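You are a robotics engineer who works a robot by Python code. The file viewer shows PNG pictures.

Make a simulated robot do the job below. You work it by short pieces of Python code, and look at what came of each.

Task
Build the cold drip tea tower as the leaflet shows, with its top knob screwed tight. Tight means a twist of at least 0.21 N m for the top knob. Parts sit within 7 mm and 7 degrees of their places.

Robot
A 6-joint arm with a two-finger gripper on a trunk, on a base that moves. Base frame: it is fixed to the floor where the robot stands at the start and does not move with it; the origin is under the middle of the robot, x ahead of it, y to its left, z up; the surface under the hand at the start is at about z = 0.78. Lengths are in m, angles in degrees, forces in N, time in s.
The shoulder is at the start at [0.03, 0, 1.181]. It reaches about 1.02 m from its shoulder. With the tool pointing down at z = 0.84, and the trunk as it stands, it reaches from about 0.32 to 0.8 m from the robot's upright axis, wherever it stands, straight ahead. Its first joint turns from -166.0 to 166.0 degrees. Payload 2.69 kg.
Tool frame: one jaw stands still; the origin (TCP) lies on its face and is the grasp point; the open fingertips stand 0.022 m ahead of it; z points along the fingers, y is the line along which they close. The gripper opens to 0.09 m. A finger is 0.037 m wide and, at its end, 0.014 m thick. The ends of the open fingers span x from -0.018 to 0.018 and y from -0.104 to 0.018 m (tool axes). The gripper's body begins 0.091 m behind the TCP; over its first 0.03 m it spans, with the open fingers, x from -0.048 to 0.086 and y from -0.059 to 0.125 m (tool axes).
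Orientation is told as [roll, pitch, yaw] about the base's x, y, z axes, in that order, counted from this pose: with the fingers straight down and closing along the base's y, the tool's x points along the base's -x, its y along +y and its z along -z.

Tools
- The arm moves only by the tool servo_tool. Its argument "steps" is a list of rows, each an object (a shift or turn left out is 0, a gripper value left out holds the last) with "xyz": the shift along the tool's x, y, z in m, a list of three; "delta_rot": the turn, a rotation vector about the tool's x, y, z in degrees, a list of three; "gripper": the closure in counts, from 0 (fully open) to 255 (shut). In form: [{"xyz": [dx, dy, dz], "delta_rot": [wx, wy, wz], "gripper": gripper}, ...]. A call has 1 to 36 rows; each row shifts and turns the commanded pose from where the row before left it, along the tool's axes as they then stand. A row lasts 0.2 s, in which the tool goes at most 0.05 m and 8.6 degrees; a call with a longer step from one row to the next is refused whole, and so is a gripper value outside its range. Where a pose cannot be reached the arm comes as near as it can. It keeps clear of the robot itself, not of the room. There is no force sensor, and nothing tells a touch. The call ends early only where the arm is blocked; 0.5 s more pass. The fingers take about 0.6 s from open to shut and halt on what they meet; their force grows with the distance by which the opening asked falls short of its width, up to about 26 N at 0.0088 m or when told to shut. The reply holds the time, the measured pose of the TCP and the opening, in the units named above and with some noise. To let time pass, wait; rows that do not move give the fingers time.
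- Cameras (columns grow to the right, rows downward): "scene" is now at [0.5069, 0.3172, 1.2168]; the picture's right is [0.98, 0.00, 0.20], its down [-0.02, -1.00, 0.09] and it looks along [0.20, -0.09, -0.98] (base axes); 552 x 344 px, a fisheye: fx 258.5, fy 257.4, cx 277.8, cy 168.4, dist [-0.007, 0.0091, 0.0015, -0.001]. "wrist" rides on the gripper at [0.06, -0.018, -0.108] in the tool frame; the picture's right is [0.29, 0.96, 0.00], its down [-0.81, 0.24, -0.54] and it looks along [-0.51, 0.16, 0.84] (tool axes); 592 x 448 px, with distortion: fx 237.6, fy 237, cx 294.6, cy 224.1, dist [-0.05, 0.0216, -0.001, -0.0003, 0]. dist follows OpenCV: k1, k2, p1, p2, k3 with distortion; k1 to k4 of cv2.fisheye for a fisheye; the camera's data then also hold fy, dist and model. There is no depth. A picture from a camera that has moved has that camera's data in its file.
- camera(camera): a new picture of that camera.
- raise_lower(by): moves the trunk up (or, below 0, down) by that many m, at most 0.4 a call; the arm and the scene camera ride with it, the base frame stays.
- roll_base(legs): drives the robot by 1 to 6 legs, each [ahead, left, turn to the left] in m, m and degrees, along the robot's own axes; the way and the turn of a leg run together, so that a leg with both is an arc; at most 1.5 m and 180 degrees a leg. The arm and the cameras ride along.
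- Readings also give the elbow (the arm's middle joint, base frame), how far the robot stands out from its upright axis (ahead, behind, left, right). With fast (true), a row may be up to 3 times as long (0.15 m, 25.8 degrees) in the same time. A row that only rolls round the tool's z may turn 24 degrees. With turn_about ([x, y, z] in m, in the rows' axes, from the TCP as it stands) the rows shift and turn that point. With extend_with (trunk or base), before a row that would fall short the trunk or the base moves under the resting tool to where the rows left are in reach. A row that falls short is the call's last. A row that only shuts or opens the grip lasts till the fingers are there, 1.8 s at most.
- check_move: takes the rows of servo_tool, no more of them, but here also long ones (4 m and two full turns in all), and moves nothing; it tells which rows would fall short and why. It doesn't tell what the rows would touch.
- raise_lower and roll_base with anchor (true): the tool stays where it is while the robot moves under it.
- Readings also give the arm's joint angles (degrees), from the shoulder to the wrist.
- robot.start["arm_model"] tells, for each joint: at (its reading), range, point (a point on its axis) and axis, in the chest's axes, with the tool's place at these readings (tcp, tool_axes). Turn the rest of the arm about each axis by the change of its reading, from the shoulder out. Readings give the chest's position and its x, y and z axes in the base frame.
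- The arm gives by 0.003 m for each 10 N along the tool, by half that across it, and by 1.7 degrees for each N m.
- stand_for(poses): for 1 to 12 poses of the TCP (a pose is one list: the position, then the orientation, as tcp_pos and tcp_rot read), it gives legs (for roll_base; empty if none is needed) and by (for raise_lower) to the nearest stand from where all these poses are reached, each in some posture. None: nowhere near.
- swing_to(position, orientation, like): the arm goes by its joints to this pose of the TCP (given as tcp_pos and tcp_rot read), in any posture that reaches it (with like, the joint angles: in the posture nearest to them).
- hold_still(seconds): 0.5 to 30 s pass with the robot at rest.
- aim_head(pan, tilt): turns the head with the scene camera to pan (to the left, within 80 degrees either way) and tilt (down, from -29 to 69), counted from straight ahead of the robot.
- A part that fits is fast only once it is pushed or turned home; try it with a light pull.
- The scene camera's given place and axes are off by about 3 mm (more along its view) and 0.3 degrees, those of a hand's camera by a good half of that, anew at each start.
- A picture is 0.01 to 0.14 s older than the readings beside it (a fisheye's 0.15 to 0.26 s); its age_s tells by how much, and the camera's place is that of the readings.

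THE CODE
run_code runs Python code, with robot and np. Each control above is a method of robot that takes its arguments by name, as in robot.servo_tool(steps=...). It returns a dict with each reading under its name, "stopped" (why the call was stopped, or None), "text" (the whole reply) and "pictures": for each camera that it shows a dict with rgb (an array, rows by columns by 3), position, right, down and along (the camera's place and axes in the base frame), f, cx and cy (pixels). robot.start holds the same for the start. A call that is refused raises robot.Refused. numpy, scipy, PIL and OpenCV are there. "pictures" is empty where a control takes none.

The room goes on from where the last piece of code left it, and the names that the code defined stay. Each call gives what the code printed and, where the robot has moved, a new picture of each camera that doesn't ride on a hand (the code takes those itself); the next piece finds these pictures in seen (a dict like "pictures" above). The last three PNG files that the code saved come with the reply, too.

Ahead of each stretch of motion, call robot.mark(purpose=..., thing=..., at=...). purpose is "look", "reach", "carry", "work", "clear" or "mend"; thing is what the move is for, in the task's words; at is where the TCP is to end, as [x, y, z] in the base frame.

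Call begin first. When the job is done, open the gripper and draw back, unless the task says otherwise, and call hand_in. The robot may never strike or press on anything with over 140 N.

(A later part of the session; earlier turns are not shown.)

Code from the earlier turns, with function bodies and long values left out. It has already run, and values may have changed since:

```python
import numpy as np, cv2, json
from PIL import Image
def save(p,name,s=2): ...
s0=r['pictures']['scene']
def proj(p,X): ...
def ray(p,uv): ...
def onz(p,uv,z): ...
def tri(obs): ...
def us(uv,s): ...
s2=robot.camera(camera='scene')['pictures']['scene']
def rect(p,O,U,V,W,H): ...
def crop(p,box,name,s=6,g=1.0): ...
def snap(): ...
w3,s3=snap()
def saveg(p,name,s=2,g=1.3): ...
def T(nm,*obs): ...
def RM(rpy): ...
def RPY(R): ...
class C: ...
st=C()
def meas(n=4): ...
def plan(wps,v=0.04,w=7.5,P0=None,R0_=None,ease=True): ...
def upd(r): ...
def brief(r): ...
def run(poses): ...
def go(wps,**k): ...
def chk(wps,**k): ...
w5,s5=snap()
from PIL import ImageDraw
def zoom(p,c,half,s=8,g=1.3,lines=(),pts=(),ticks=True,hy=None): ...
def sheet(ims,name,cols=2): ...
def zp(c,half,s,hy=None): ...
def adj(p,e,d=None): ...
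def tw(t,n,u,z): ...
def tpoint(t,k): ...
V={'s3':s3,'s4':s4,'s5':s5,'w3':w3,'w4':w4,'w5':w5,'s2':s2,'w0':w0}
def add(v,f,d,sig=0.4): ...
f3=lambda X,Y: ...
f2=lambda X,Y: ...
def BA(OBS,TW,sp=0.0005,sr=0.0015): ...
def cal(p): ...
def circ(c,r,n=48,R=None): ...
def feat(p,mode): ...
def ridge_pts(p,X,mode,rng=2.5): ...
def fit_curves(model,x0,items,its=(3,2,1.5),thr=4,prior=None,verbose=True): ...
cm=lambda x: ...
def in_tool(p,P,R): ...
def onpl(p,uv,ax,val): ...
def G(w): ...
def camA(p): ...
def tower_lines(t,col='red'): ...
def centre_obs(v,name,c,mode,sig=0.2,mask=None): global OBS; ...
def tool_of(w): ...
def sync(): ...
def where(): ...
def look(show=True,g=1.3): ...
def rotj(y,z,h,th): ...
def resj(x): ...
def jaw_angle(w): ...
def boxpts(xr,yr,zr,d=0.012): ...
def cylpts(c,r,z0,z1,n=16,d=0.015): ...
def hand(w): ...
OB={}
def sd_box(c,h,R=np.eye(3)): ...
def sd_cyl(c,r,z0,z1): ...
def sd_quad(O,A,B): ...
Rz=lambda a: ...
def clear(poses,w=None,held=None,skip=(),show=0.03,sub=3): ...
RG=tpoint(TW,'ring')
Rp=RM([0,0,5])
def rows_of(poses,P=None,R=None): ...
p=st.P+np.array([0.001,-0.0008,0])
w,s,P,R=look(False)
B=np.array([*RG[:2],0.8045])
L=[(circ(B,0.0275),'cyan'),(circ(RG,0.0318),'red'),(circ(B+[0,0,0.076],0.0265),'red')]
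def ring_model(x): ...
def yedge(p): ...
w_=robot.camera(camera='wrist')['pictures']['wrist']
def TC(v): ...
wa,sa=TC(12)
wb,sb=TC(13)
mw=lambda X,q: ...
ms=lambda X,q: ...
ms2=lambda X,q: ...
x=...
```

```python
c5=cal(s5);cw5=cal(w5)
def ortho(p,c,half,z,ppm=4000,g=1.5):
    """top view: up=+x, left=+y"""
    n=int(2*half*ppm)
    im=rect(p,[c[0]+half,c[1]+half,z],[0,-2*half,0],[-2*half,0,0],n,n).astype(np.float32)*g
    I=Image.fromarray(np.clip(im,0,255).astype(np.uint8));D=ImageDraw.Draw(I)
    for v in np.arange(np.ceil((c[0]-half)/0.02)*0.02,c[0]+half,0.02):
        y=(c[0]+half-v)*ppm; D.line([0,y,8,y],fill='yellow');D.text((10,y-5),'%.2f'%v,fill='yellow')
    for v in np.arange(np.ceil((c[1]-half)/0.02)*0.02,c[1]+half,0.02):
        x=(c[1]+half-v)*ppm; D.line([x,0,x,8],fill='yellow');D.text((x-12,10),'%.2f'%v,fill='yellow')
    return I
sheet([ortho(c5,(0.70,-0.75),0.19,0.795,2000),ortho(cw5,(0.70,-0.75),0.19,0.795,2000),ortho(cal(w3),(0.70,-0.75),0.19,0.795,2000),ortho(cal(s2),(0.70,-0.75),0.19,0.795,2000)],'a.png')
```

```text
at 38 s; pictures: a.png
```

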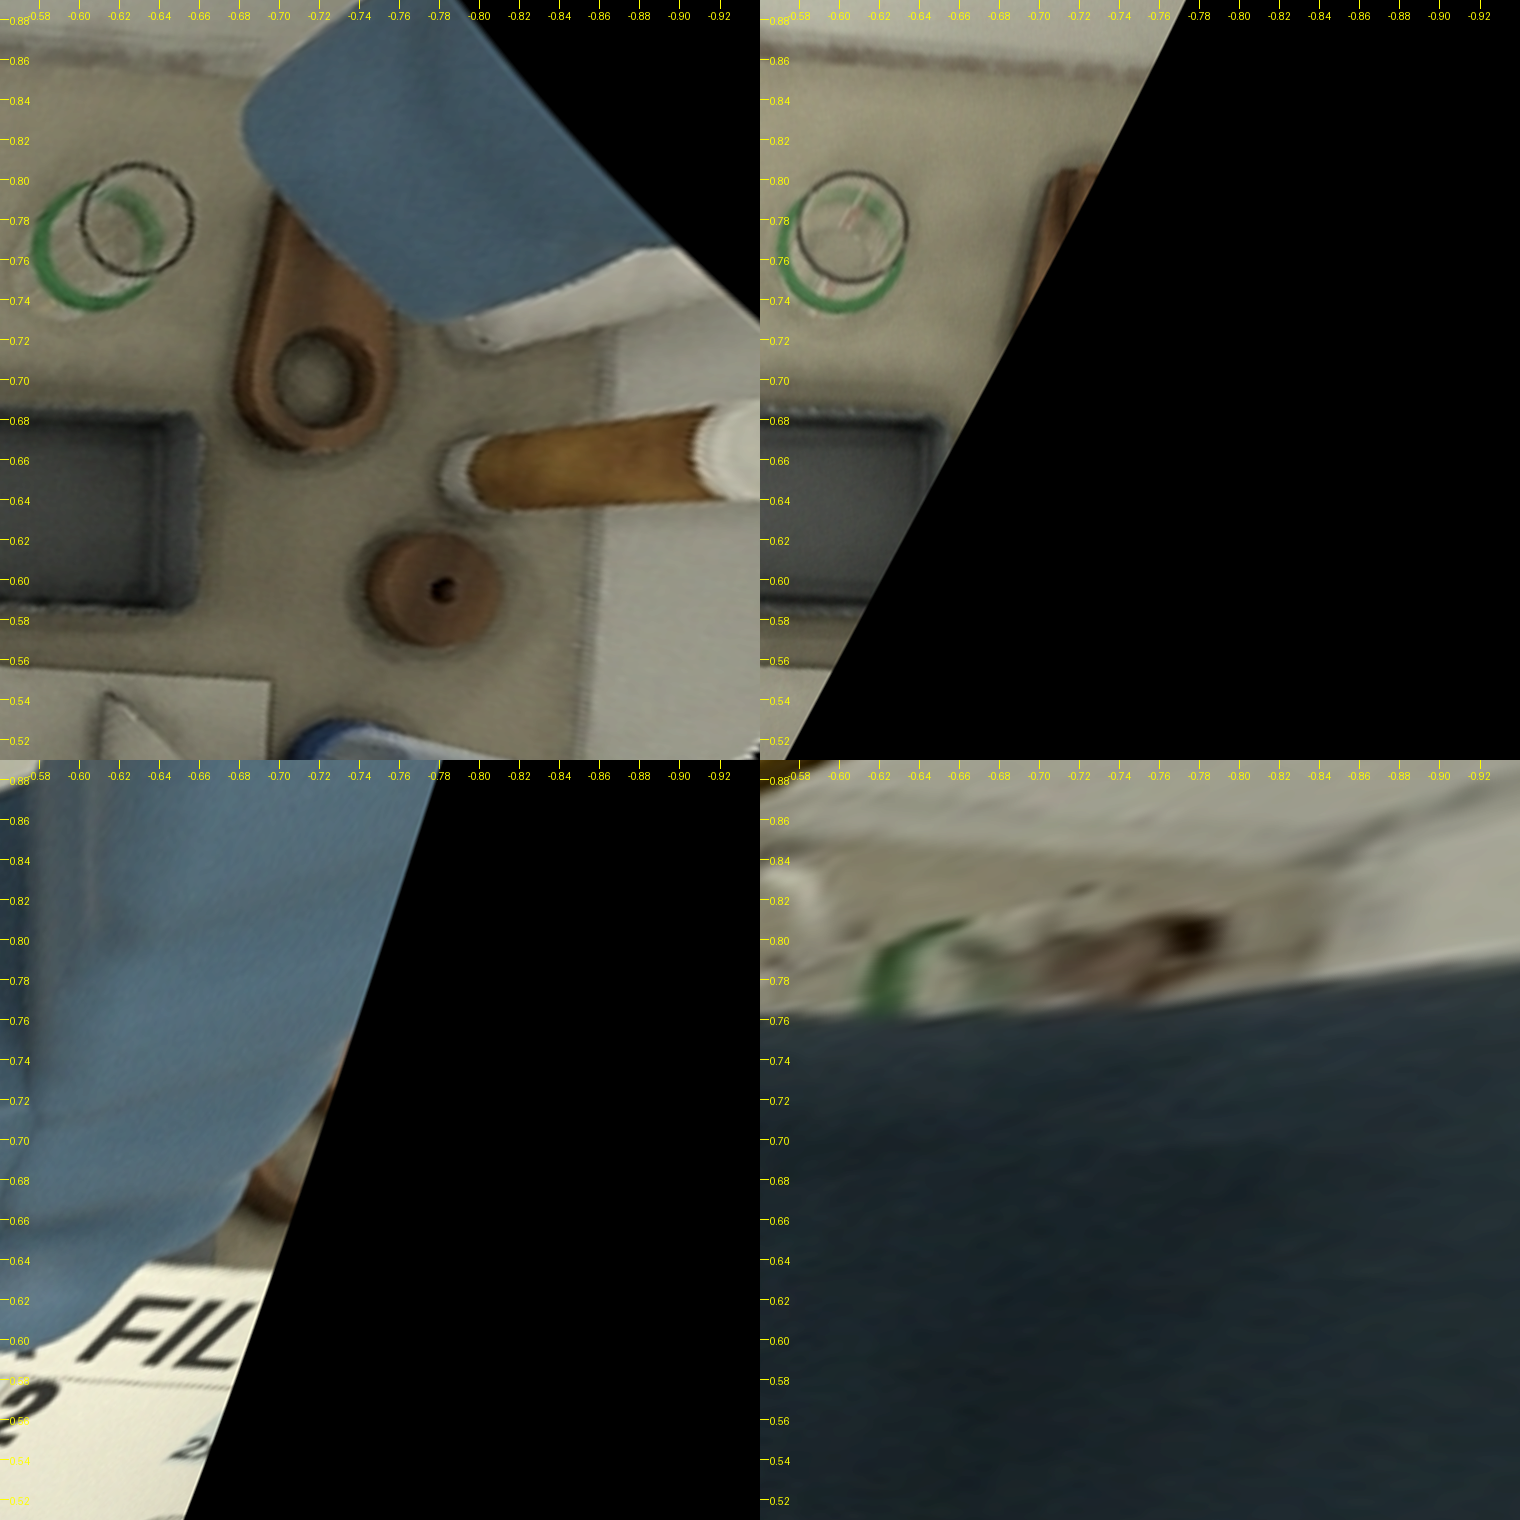

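```python
OB['carafe']=sd_cyl(RG,0.028,0.805,0.885)
robot.mark(purpose='clear',thing='carafe',at=[0.79,-0.236,0.96])
p=st.P.copy(); ty=st.R[:,1]
wp=[(p+[0,0,0.003],None,None),(None,None,G(0.066)),(p+ty*0.003+[0,0,0.008],None,None),(p+ty*0.004+[0,0,0.05],None,None,0.025)]
ps=plan(wp); clear(ps,0.066); r=run(ps)
w,s,P,R=look(False)
x,d=fit_curves(cm,[*RG[:2],0.885,0.0265],[(w,'c','dark'),(s,'c','dark')],its=(4,2.5,1.5),prior=lambda x:np.array([(x[3]-0.0265)*1e4]))
L=[(circ([*x[:2],x[2]-0.0785],0.0275),'cyan'),(circ(x[:3],0.0265),'red')]
sheet([zoom(w,(255,160),66,6,1.6,L),zoom(s,(165,280),66,6,2.0,L)],'a.png')
```

```text
5 rows; clear mm: [('fixed/carafe', -2, 0), ('moving/carafe', 7, 0), ('moving/post1', 14, 0), ('moving/post2', 21, 4)]
t 39.9 tcp [0.7993, -0.2373, 0.9186] [-0.1, 0.0, 5.2] w 0.0659 J [-13.8, 60.7, 0.0, 64.7, -0.3, 54.5, 8.4] out [0.778, 0.27, 0.294, 0.27] stopped None
   meas-cmd mm [-0.3 -0.3 -2.9] deg [-0.1  -0.01  0.2 ]
view 14 true [ 0.7991 -0.2364  0.9188] [-0.33  0.16  5.27] true-cmd mm [-0.5  0.6 -2.7] deg [-0.35  0.13  0.27]
fit [ 0.802  -0.2681  0.8868  0.0263] med|r| 0.25 n [41, 5]
at 40 s; pictures: scene, a.png
```

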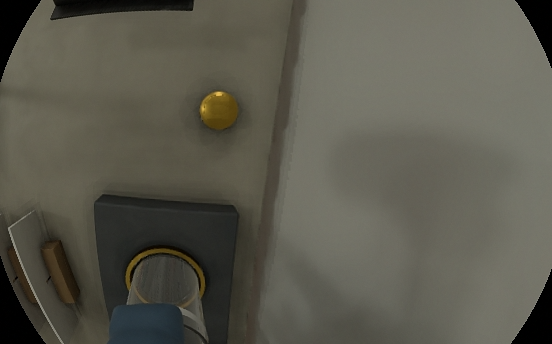

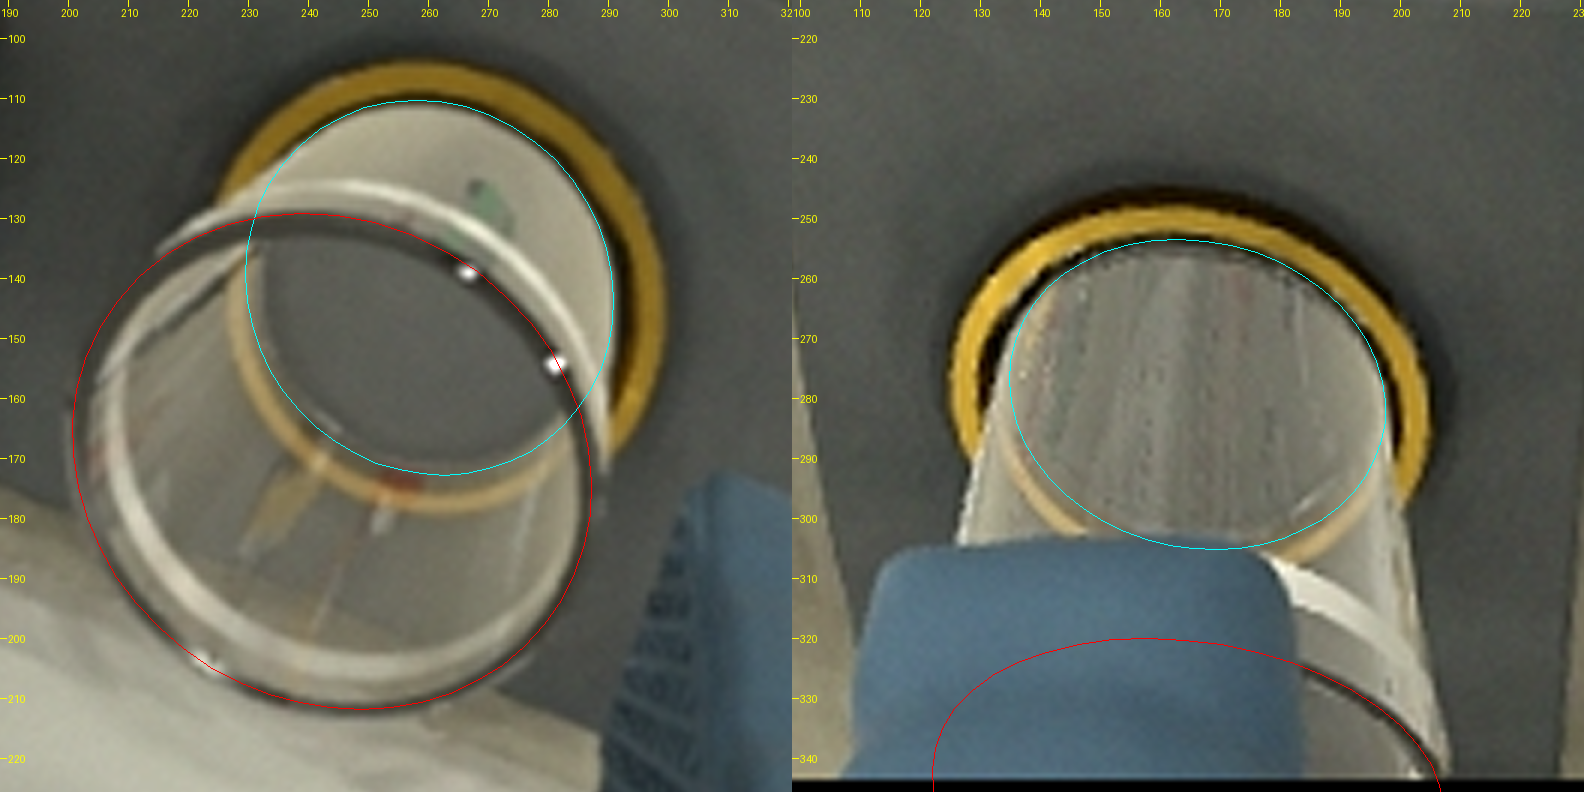

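```python
robot.mark(purpose='reach',thing='lower shelf',at=[0.70,-0.66,1.03])
wp=[([0.775,-0.238,0.99],Rp),([0.705,-0.27,1.04],RM([0,0,18])),([0.675,-0.38,1.05],RM([0,0,30])),([0.70,-0.66,1.03],RM([0,0,35]),G(0.08))]
ps=plan(wp,v=0.045); clear(ps); chk(wp); r=run(ps)
w,s,P,R=look()
```

```text
15 rows; clear mm: [('moving/post2', 15, 2), ('moving/post1', 18, 0), ('moving/post3', 23, 2), ('fixed/carafe', 26, 0)]
every row is in reach
t 44.1 tcp [0.7003, -0.6613, 1.0289] [-0.2, -0.1, 35.1] w 0.0799 J [23.8, 43.4, 0.0, 81.3, 0.2, 54.9, -59.2] out [0.69, 0.27, 0.27, 0.348] stopped None
   meas-cmd mm [ 0.3 -1.3 -1.1] deg [-0.11 -0.2   0.1 ]
view 15 true [ 0.7003 -0.6622  1.0288] [-0.28 -0.23 35.18] true-cmd mm [ 0.3 -2.2 -1.2] deg [-0.1  -0.35  0.17]
at 44 s; pictures: scene, a.png, b.png
```

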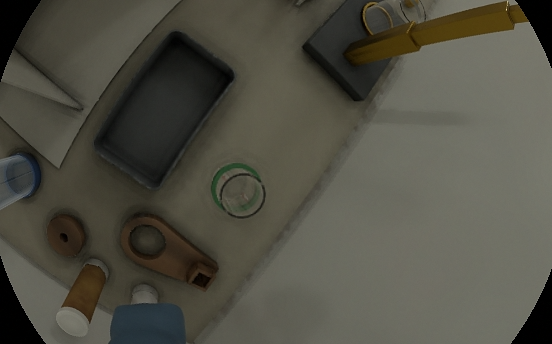

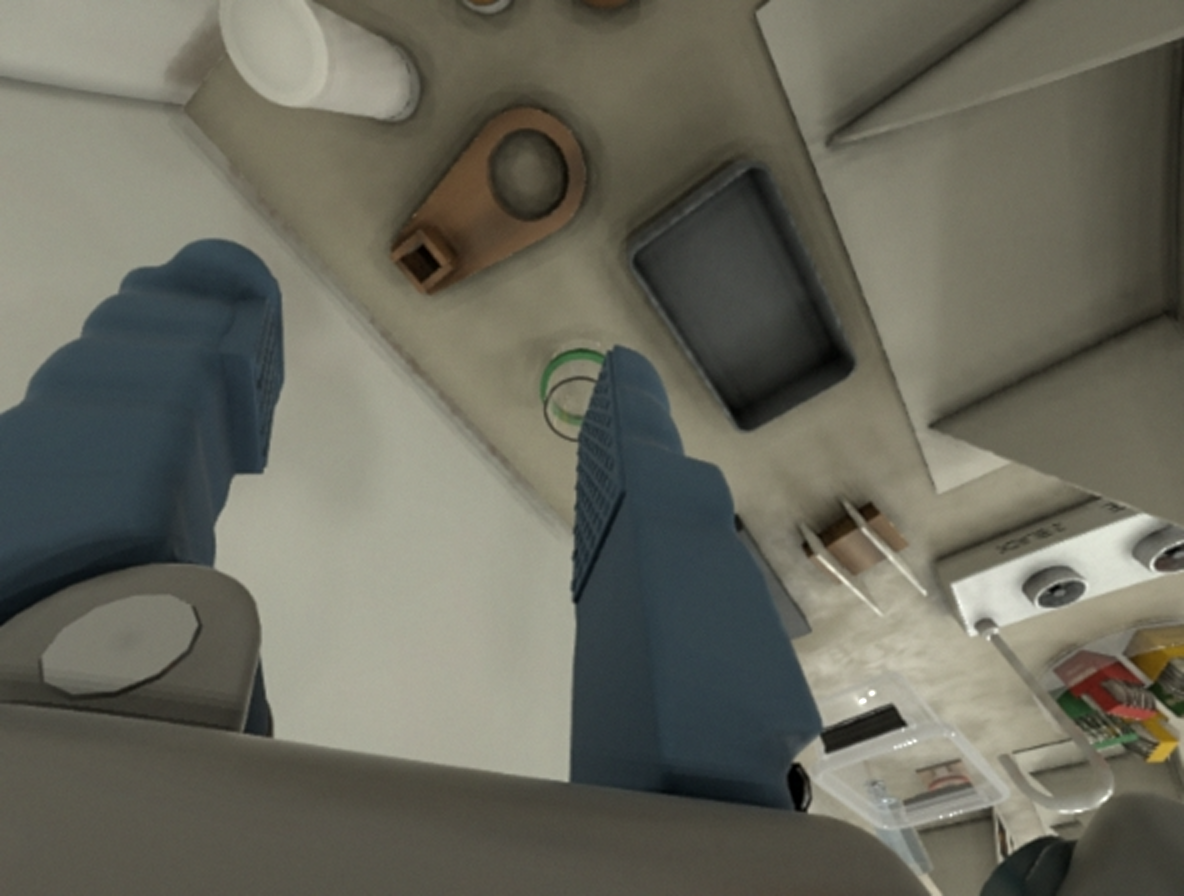

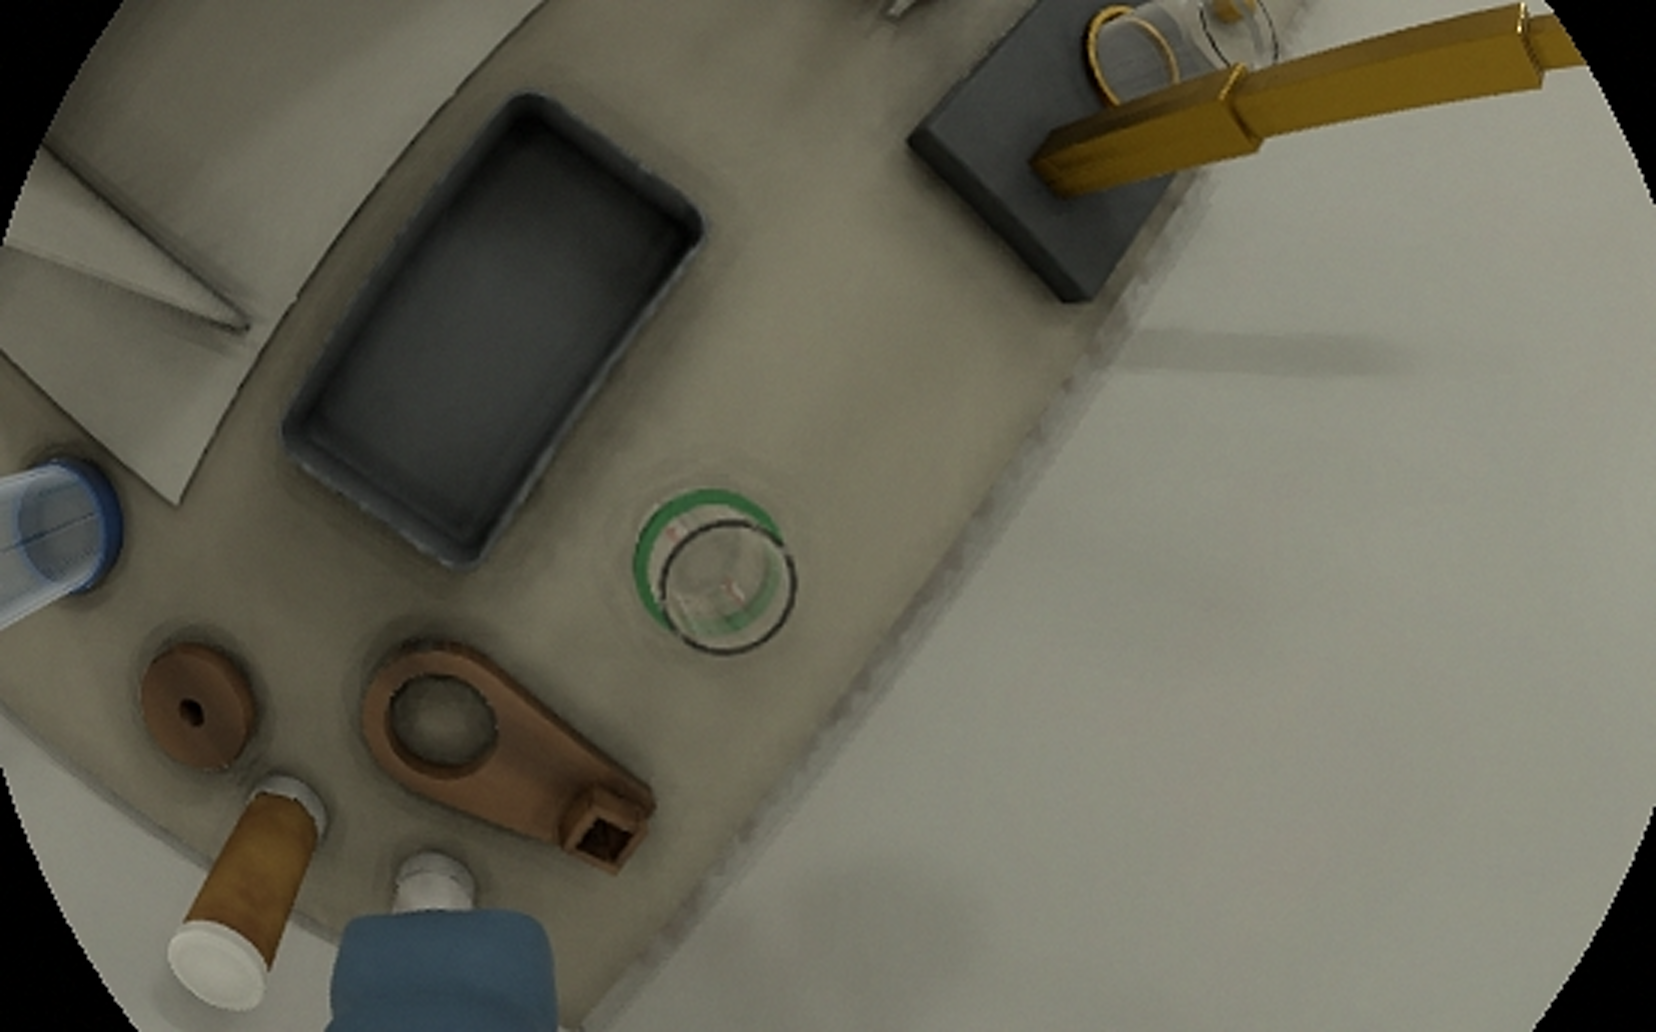

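```python
w15,s15=w,s
zoom(w,(245,100),60,11,1.8).save('a.png'); zoom(s,(170,252),60,11,2.0).save('b.png')
c0=cal(s0)
TLc=np.array([0.8856,0.914,1.03]);TRc=np.array([0.8626,0.4758,1.028]);Vv=np.array([-0.15,0.008,-0.25])
Image.fromarray(np.clip(rect(s0,TRc+(TLc-TRc)*0.33,(TRc-TLc)*0.33,Vv*1.05,580,1220)*1.5,0,255).astype(np.uint8)).save('c.png')
```

```text
at 44 s; pictures: a.png, b.png, c.png
```

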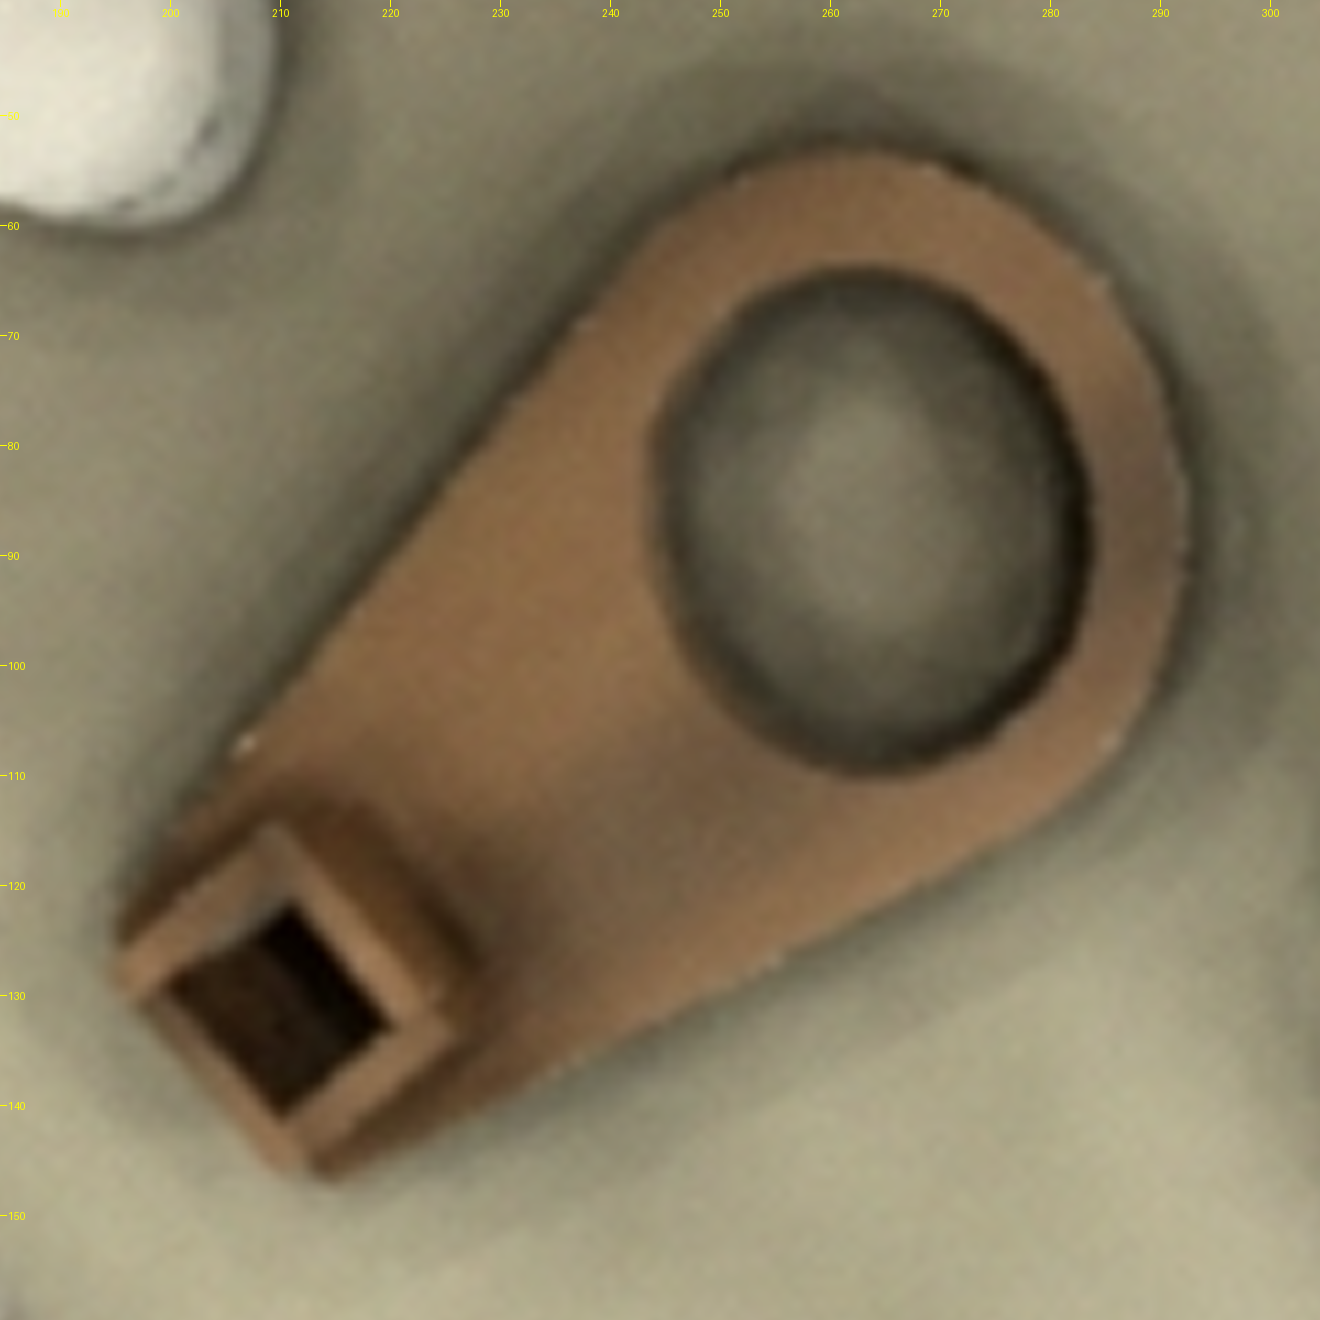

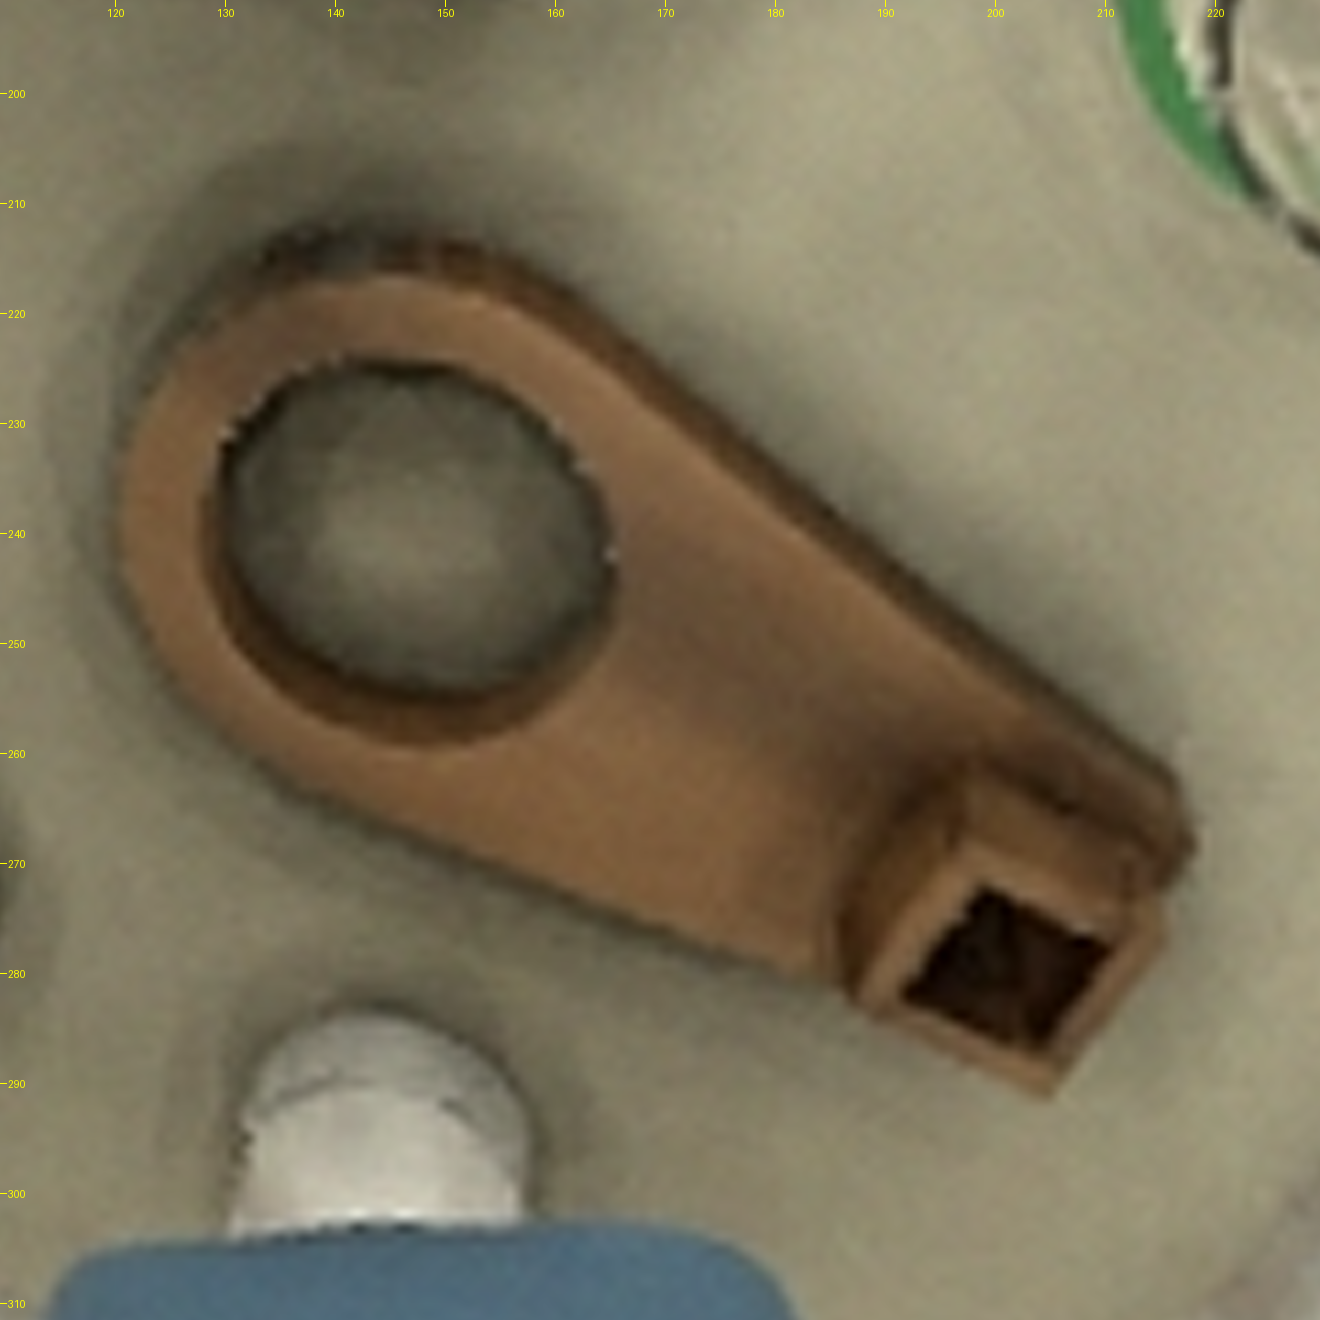

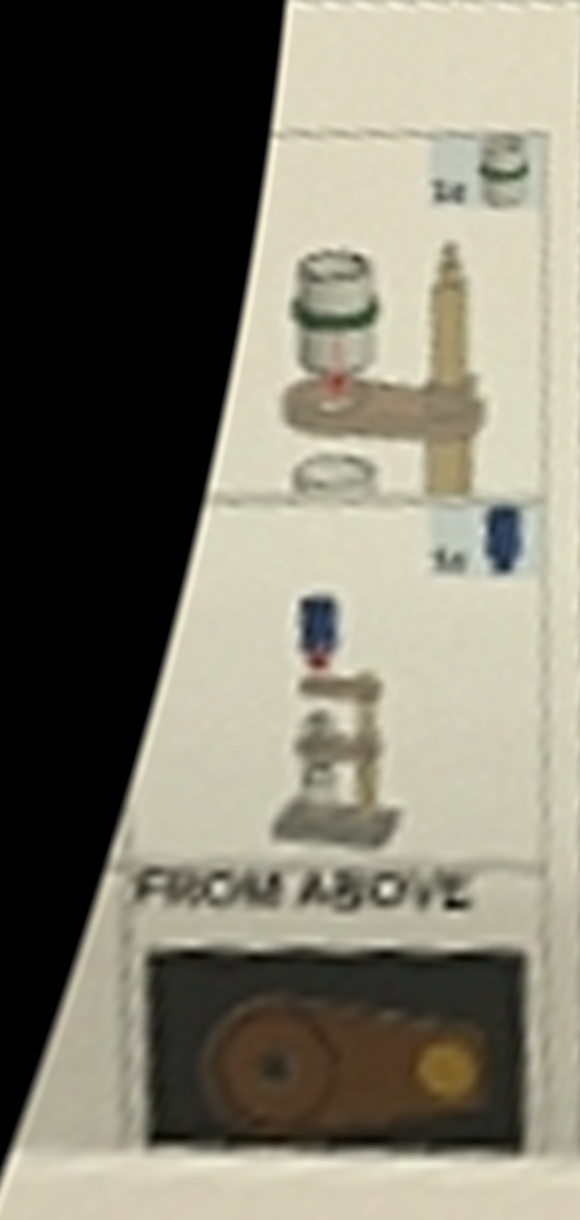

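```python
fw=zp((245,100),60,11); fs=zp((170,252),60,11)
# sleeve hole corners (top), in order: round-end/-y, round-end/+y, far/+y, far/-y
hw_=[(292,902),(395,1027),(278,1118),(157,990)]; hs_=[(897,995),(988,885),(1115,948),(1045,1052)]
for a,b in zip(hw_,hs_): print(tri([(w,fw(*a)),(s,fs(*b))]))
ow=[(275,822),(455,1035),(290,1180),(108,972)]; os_=[(860,1012),(962,838),(1170,932),(1045,1103)]
for a,b in zip(ow,os_): print(tri([(w,fw(*a)),(s,fs(*b))]))
def redge(p):
    q=dict(p); im=p['rgb'].astype(np.float32); f=(im[...,0]-im[...,1])*4+40; q['rgb']=np.repeat(np.clip(f,0,255)[...,None],3,2); return q
x,d=fit_curves(cm,[0.70,-0.722,0.793,0.026],[(w,'c','cedge'),(s,'c','cedge')],its=(4,2.5,1.5))
hole=x
T('white cart top',(w,(272,45),2),(cal(w15 if False else V['w15']),(272,45),2)) if False else None
T('brown cart top',(s,(215,968),3),(c5,(197,987),3))
print('brown cart foot',onz(s,us((290,812),3),0.785),'white cart foot',onz(s,us((436,888),3),0.785),onz(w,us((385,85),2),0.785))
for z in(0.88,0.90,0.92): print('white top',onz(w,us((270,45),2),z))
T('lid hole',(s,(192,713),3),(c5,(188,820),3))
print('table corner',onz(w,us((187,105),2),0.781),'right edge',onz(s,us((0,705),3),0.781),onz(s,us((215,868),3),0.781),onz(w,us((222,58),2),0.781))
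for uv in[(0,78),(90,92)]:
    dd=ray(w,us(uv,2)); print('corner line',[w['position']+dd*t for t in(0.25,0.3,0.35)])
print('housing',onz(s,us((65,528),3),0.785))
```

```text
(array([ 0.776 , -0.7362,  0.8168]), [array([ 0.3, -0.3]), array([0.3, 0.2])])
(array([ 0.7796, -0.7194,  0.8116]), [array([-0.1,  0.1]), array([-0.1, -0.1])])
(array([ 0.7985, -0.721 ,  0.811 ]), [array([ 0.1, -0.1]), array([0.1, 0.1])])
(array([ 0.7993, -0.7403,  0.8089]), [array([ 0.2, -0.2]), array([0.2, 0.1])])
(array([ 0.7741, -0.7437,  0.8111]), [array([-0.3,  0.3]), array([-0.3, -0.2])])
(array([ 0.7737, -0.7142,  0.8129]), [array([ 0.1, -0.1]), array([0.1, 0.1])])
(array([ 0.8026, -0.715 ,  0.8126]), [array([-0.,  0.]), array([-0., -0.])])
(array([ 0.8008, -0.7449,  0.8132]), [array([-0.,  0.]), array([-0., -0.])])
fit [ 0.7027 -0.724   0.791   0.0261] med|r| 0.11 n [47, 49]
brown cart top [ 0.6538 -0.8227  0.8871] [[np.float64(0.2), np.float64(-0.2)], [np.float64(-0.1), np.float64(0.1)]]
brown cart foot [ 0.6561 -0.81    0.785 ] white cart foot [ 0.7368 -0.8123  0.785 ] [ 0.738  -0.8133  0.785 ]
white top [ 0.7448 -0.8241  0.88  ]
white top [ 0.7383 -0.8152  0.9   ]
white top [ 0.7318 -0.8063  0.92  ]
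lid hole [ 0.5954 -0.7835  0.7933] [[np.float64(-0.4), np.float64(0.2)], [np.float64(0.3), np.float64(-0.1)]]
table corner [ 0.8433 -0.8841  0.781 ] right edge [ 0.4858 -0.8616  0.781 ] [ 0.6295 -0.8727  0.781 ] [ 0.8048 -0.8824  0.781 ]
corner line [array([ 0.7895, -0.8317,  0.9589]), array([ 0.815 , -0.8561,  0.9235]), array([ 0.8406, -0.8804,  0.8881])]
corner line [array([ 0.7798, -0.823 ,  0.9468]), array([ 0.8035, -0.8456,  0.909 ]), array([ 0.8271, -0.8682,  0.8712])]
housing [ 0.4992 -0.7459  0.785 ]
at 44 s; pictures: none, as the robot has not moved
```

```python
bt,d=fit_curves(cm,[0.654,-0.8227,0.887,0.02],[(s15,'c','edge'),(c5,'c','edge')],its=(3,2,1.5))
wt_,d=fit_curves(cm,[0.7425,-0.821,0.887,bt[3]],[(w15,'c','edge')],its=(4,3,2),thr=3,prior=lambda x:np.array([(x[3]-bt[3])*1e4]))
def sqpts(c,a,R,n=10,m=0.75):
    """four sides of a square, half width a, corners left out; dict of lines"""
    t=np.linspace(-a*m,a*m,n); o=np.ones(n)*a; z=np.zeros(n)
    S={'+x':np.stack([o,t,z],1),'-x':np.stack([-o,t,z],1),'+y':np.stack([t,o,z],1),'-y':np.stack([t,-o,z],1)}
    return {k:v@R.T+np.array(c) for k,v in S.items()}
def shelf_model(x):
    R_=Rz(np.degrees(x[3])); M={'h'+k:v for k,v in sqpts(x[:3],x[4],R_).items()}
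    c=np.array(x[:3])+R_@[x[5],0,0]; c[2]=x[6]; M['c']=circ(c,x[7]); return M
sh,d=fit_curves(shelf_model,[0.7881,-0.7295,0.812,np.radians(176.3),0.0102,0.0848,0.792,0.026],[(p,k,'cedge') for p in(w15,s15) for k in('h+x','h-x','h+y','h-y','c')],its=(2,1.5,1))
print(np.degrees(sh[3]))
M=shelf_model(sh); L=[(v,'cyan') for v in M.values()]+[(v,'red') for v in sqpts(sh[:3],0.0145,Rz(np.degrees(sh[3]))).values()]
sheet([zoom(w15,(245,100),60,6,1.8,L),zoom(s15,(170,252),60,6,2.0,L),zoom(w15,(160,40),60,6,1.2,[(circ(wt_[:3],wt_[3]),'red'),(circ([*wt_[:2],0.781],wt_[3]),'red')],hy=40),zoom(s15,(80,300),60,6,1.5,[(circ(bt[:3],bt[3]),'red'),(circ([*bt[:2],0.781],bt[3]),'red')],hy=44)],'a.png')
P,R=tool_of(V['w15']); ST=in_tool(s15,P,R); dd=ray(ST,(147,303)); print(ST['position'],[ST['position']+dd*(yy-ST['position'][1])/dd[1] for yy in(0,0.006,0.012)])
```

```text
fit [ 0.6542 -0.8222  0.8897  0.0203] med|r| 0.18 n [49, 35]
fit [ 0.7389 -0.8178  0.8919  0.0203] med|r| 0.07 n [32]
fit [ 0.788  -0.7297  0.8119  3.0744  0.0097  0.0855  0.791   0.0261] med|r| 0.11 n [10, 10, 4, 10, 46, 10, 10, 10, 10, 48]
176.15269266979743
[-0.0322  0.0973 -0.08  ] [array([0.0023, 0.    , 0.0441]), array([0.0002, 0.006 , 0.0364]), array([-0.0019,  0.012 ,  0.0287])]
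at 44 s; pictures: a.png
```

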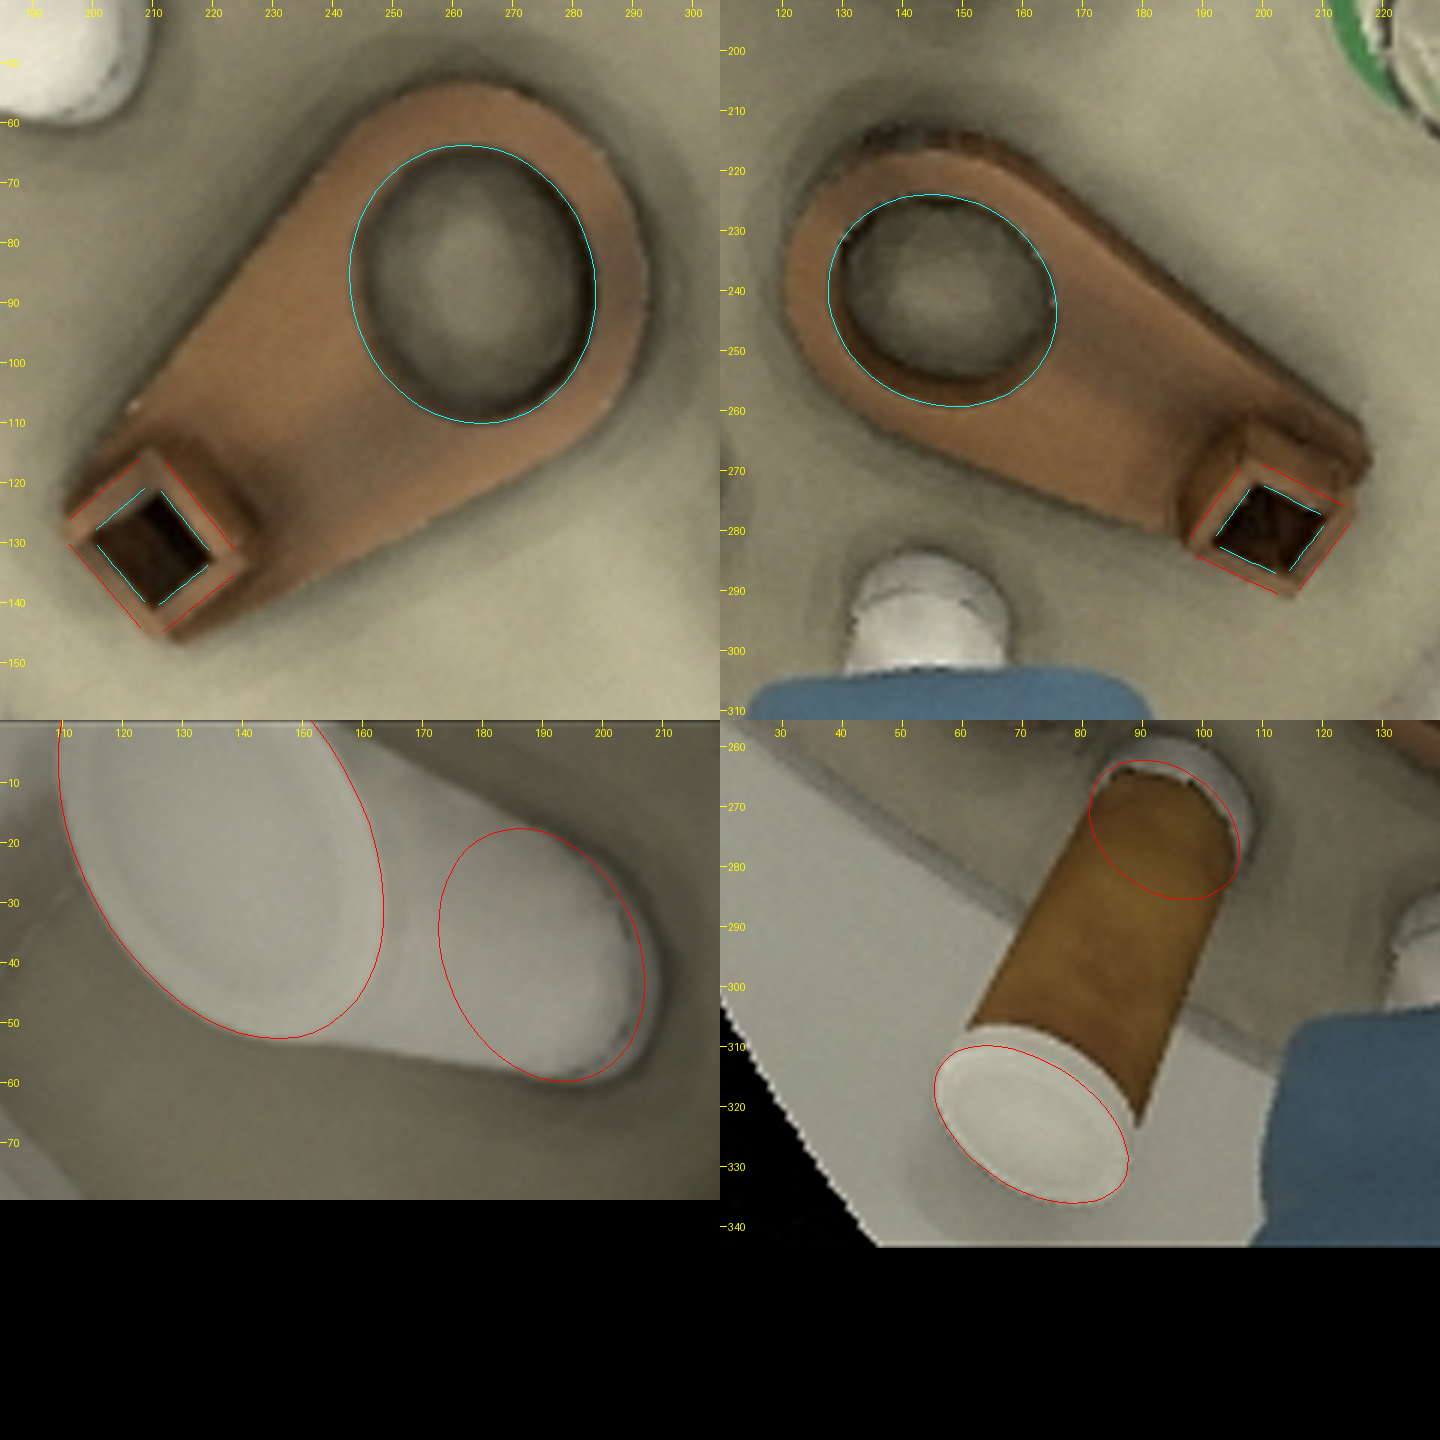

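```python
OB['cartW']=sd_cyl([0.738,-0.816],0.022,0.78,0.897); OB['cartB']=sd_cyl([0.655,-0.817],0.022,0.78,0.897)
OB['housing']=sd_cyl([0.497,-0.748],0.04,0.78,0.95)
OB['sidewall']=lambda X:X[:,1]+0.884+0.062*(X[:,0]-0.8433)
OB['lid']=sd_cyl([0.5954,-0.7835],0.03,0.78,0.797)
ys=np.degrees(sh[3])-90; Rs=RM([0,0,ys]); e=Rs[:,1]
Pg=np.array([sh[0],sh[1],0.823])+e*0.0150
wp=[(Pg+e*0.02+[0,0.015,0.12],RM([0,0,ys-8]),G(0.046)),(Pg+e*0.004+[0,0,0.032],Rs,None,0.025)]
ps=plan(wp); clear(ps); clear([(Pg,Rs,G(0.046))],sub=1); chk(wp)
robot.mark(purpose='reach',thing='lower shelf',at=[float(v) for v in Pg])
r=run(ps)
w,s,P,R=look()
```

```text
10 rows; clear mm: [('moving/wall', 28, 9)]
1 rows; clear mm: [('wcam/cartW', 17, 0), ('moving/table', 20, 0), ('fixed/table', 20, 0), ('moving/wall', 24, 0), ('body/cartW', 24, 0)]
every row is in reach
t 46.7 tcp [0.7702, -0.7295, 0.8527] [-0.1, -0.2, 85.9] w 0.046 J [26.4, 71.7, 0.0, 52.2, 0.3, 55.8, -112.7] out [0.755, 0.27, 0.27, 0.414] stopped None
   meas-cmd mm [ 1.1 -1.  -2.3] deg [ 0.19 -0.11 -0.25]
view 16 true [ 0.7708 -0.7285  0.8535] [-0.18 -0.09 85.95] true-cmd mm [ 1.8 -0.1 -1.5] deg [ 0.08 -0.19 -0.2 ]
at 47 s; pictures: scene, a.png, b.png
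```

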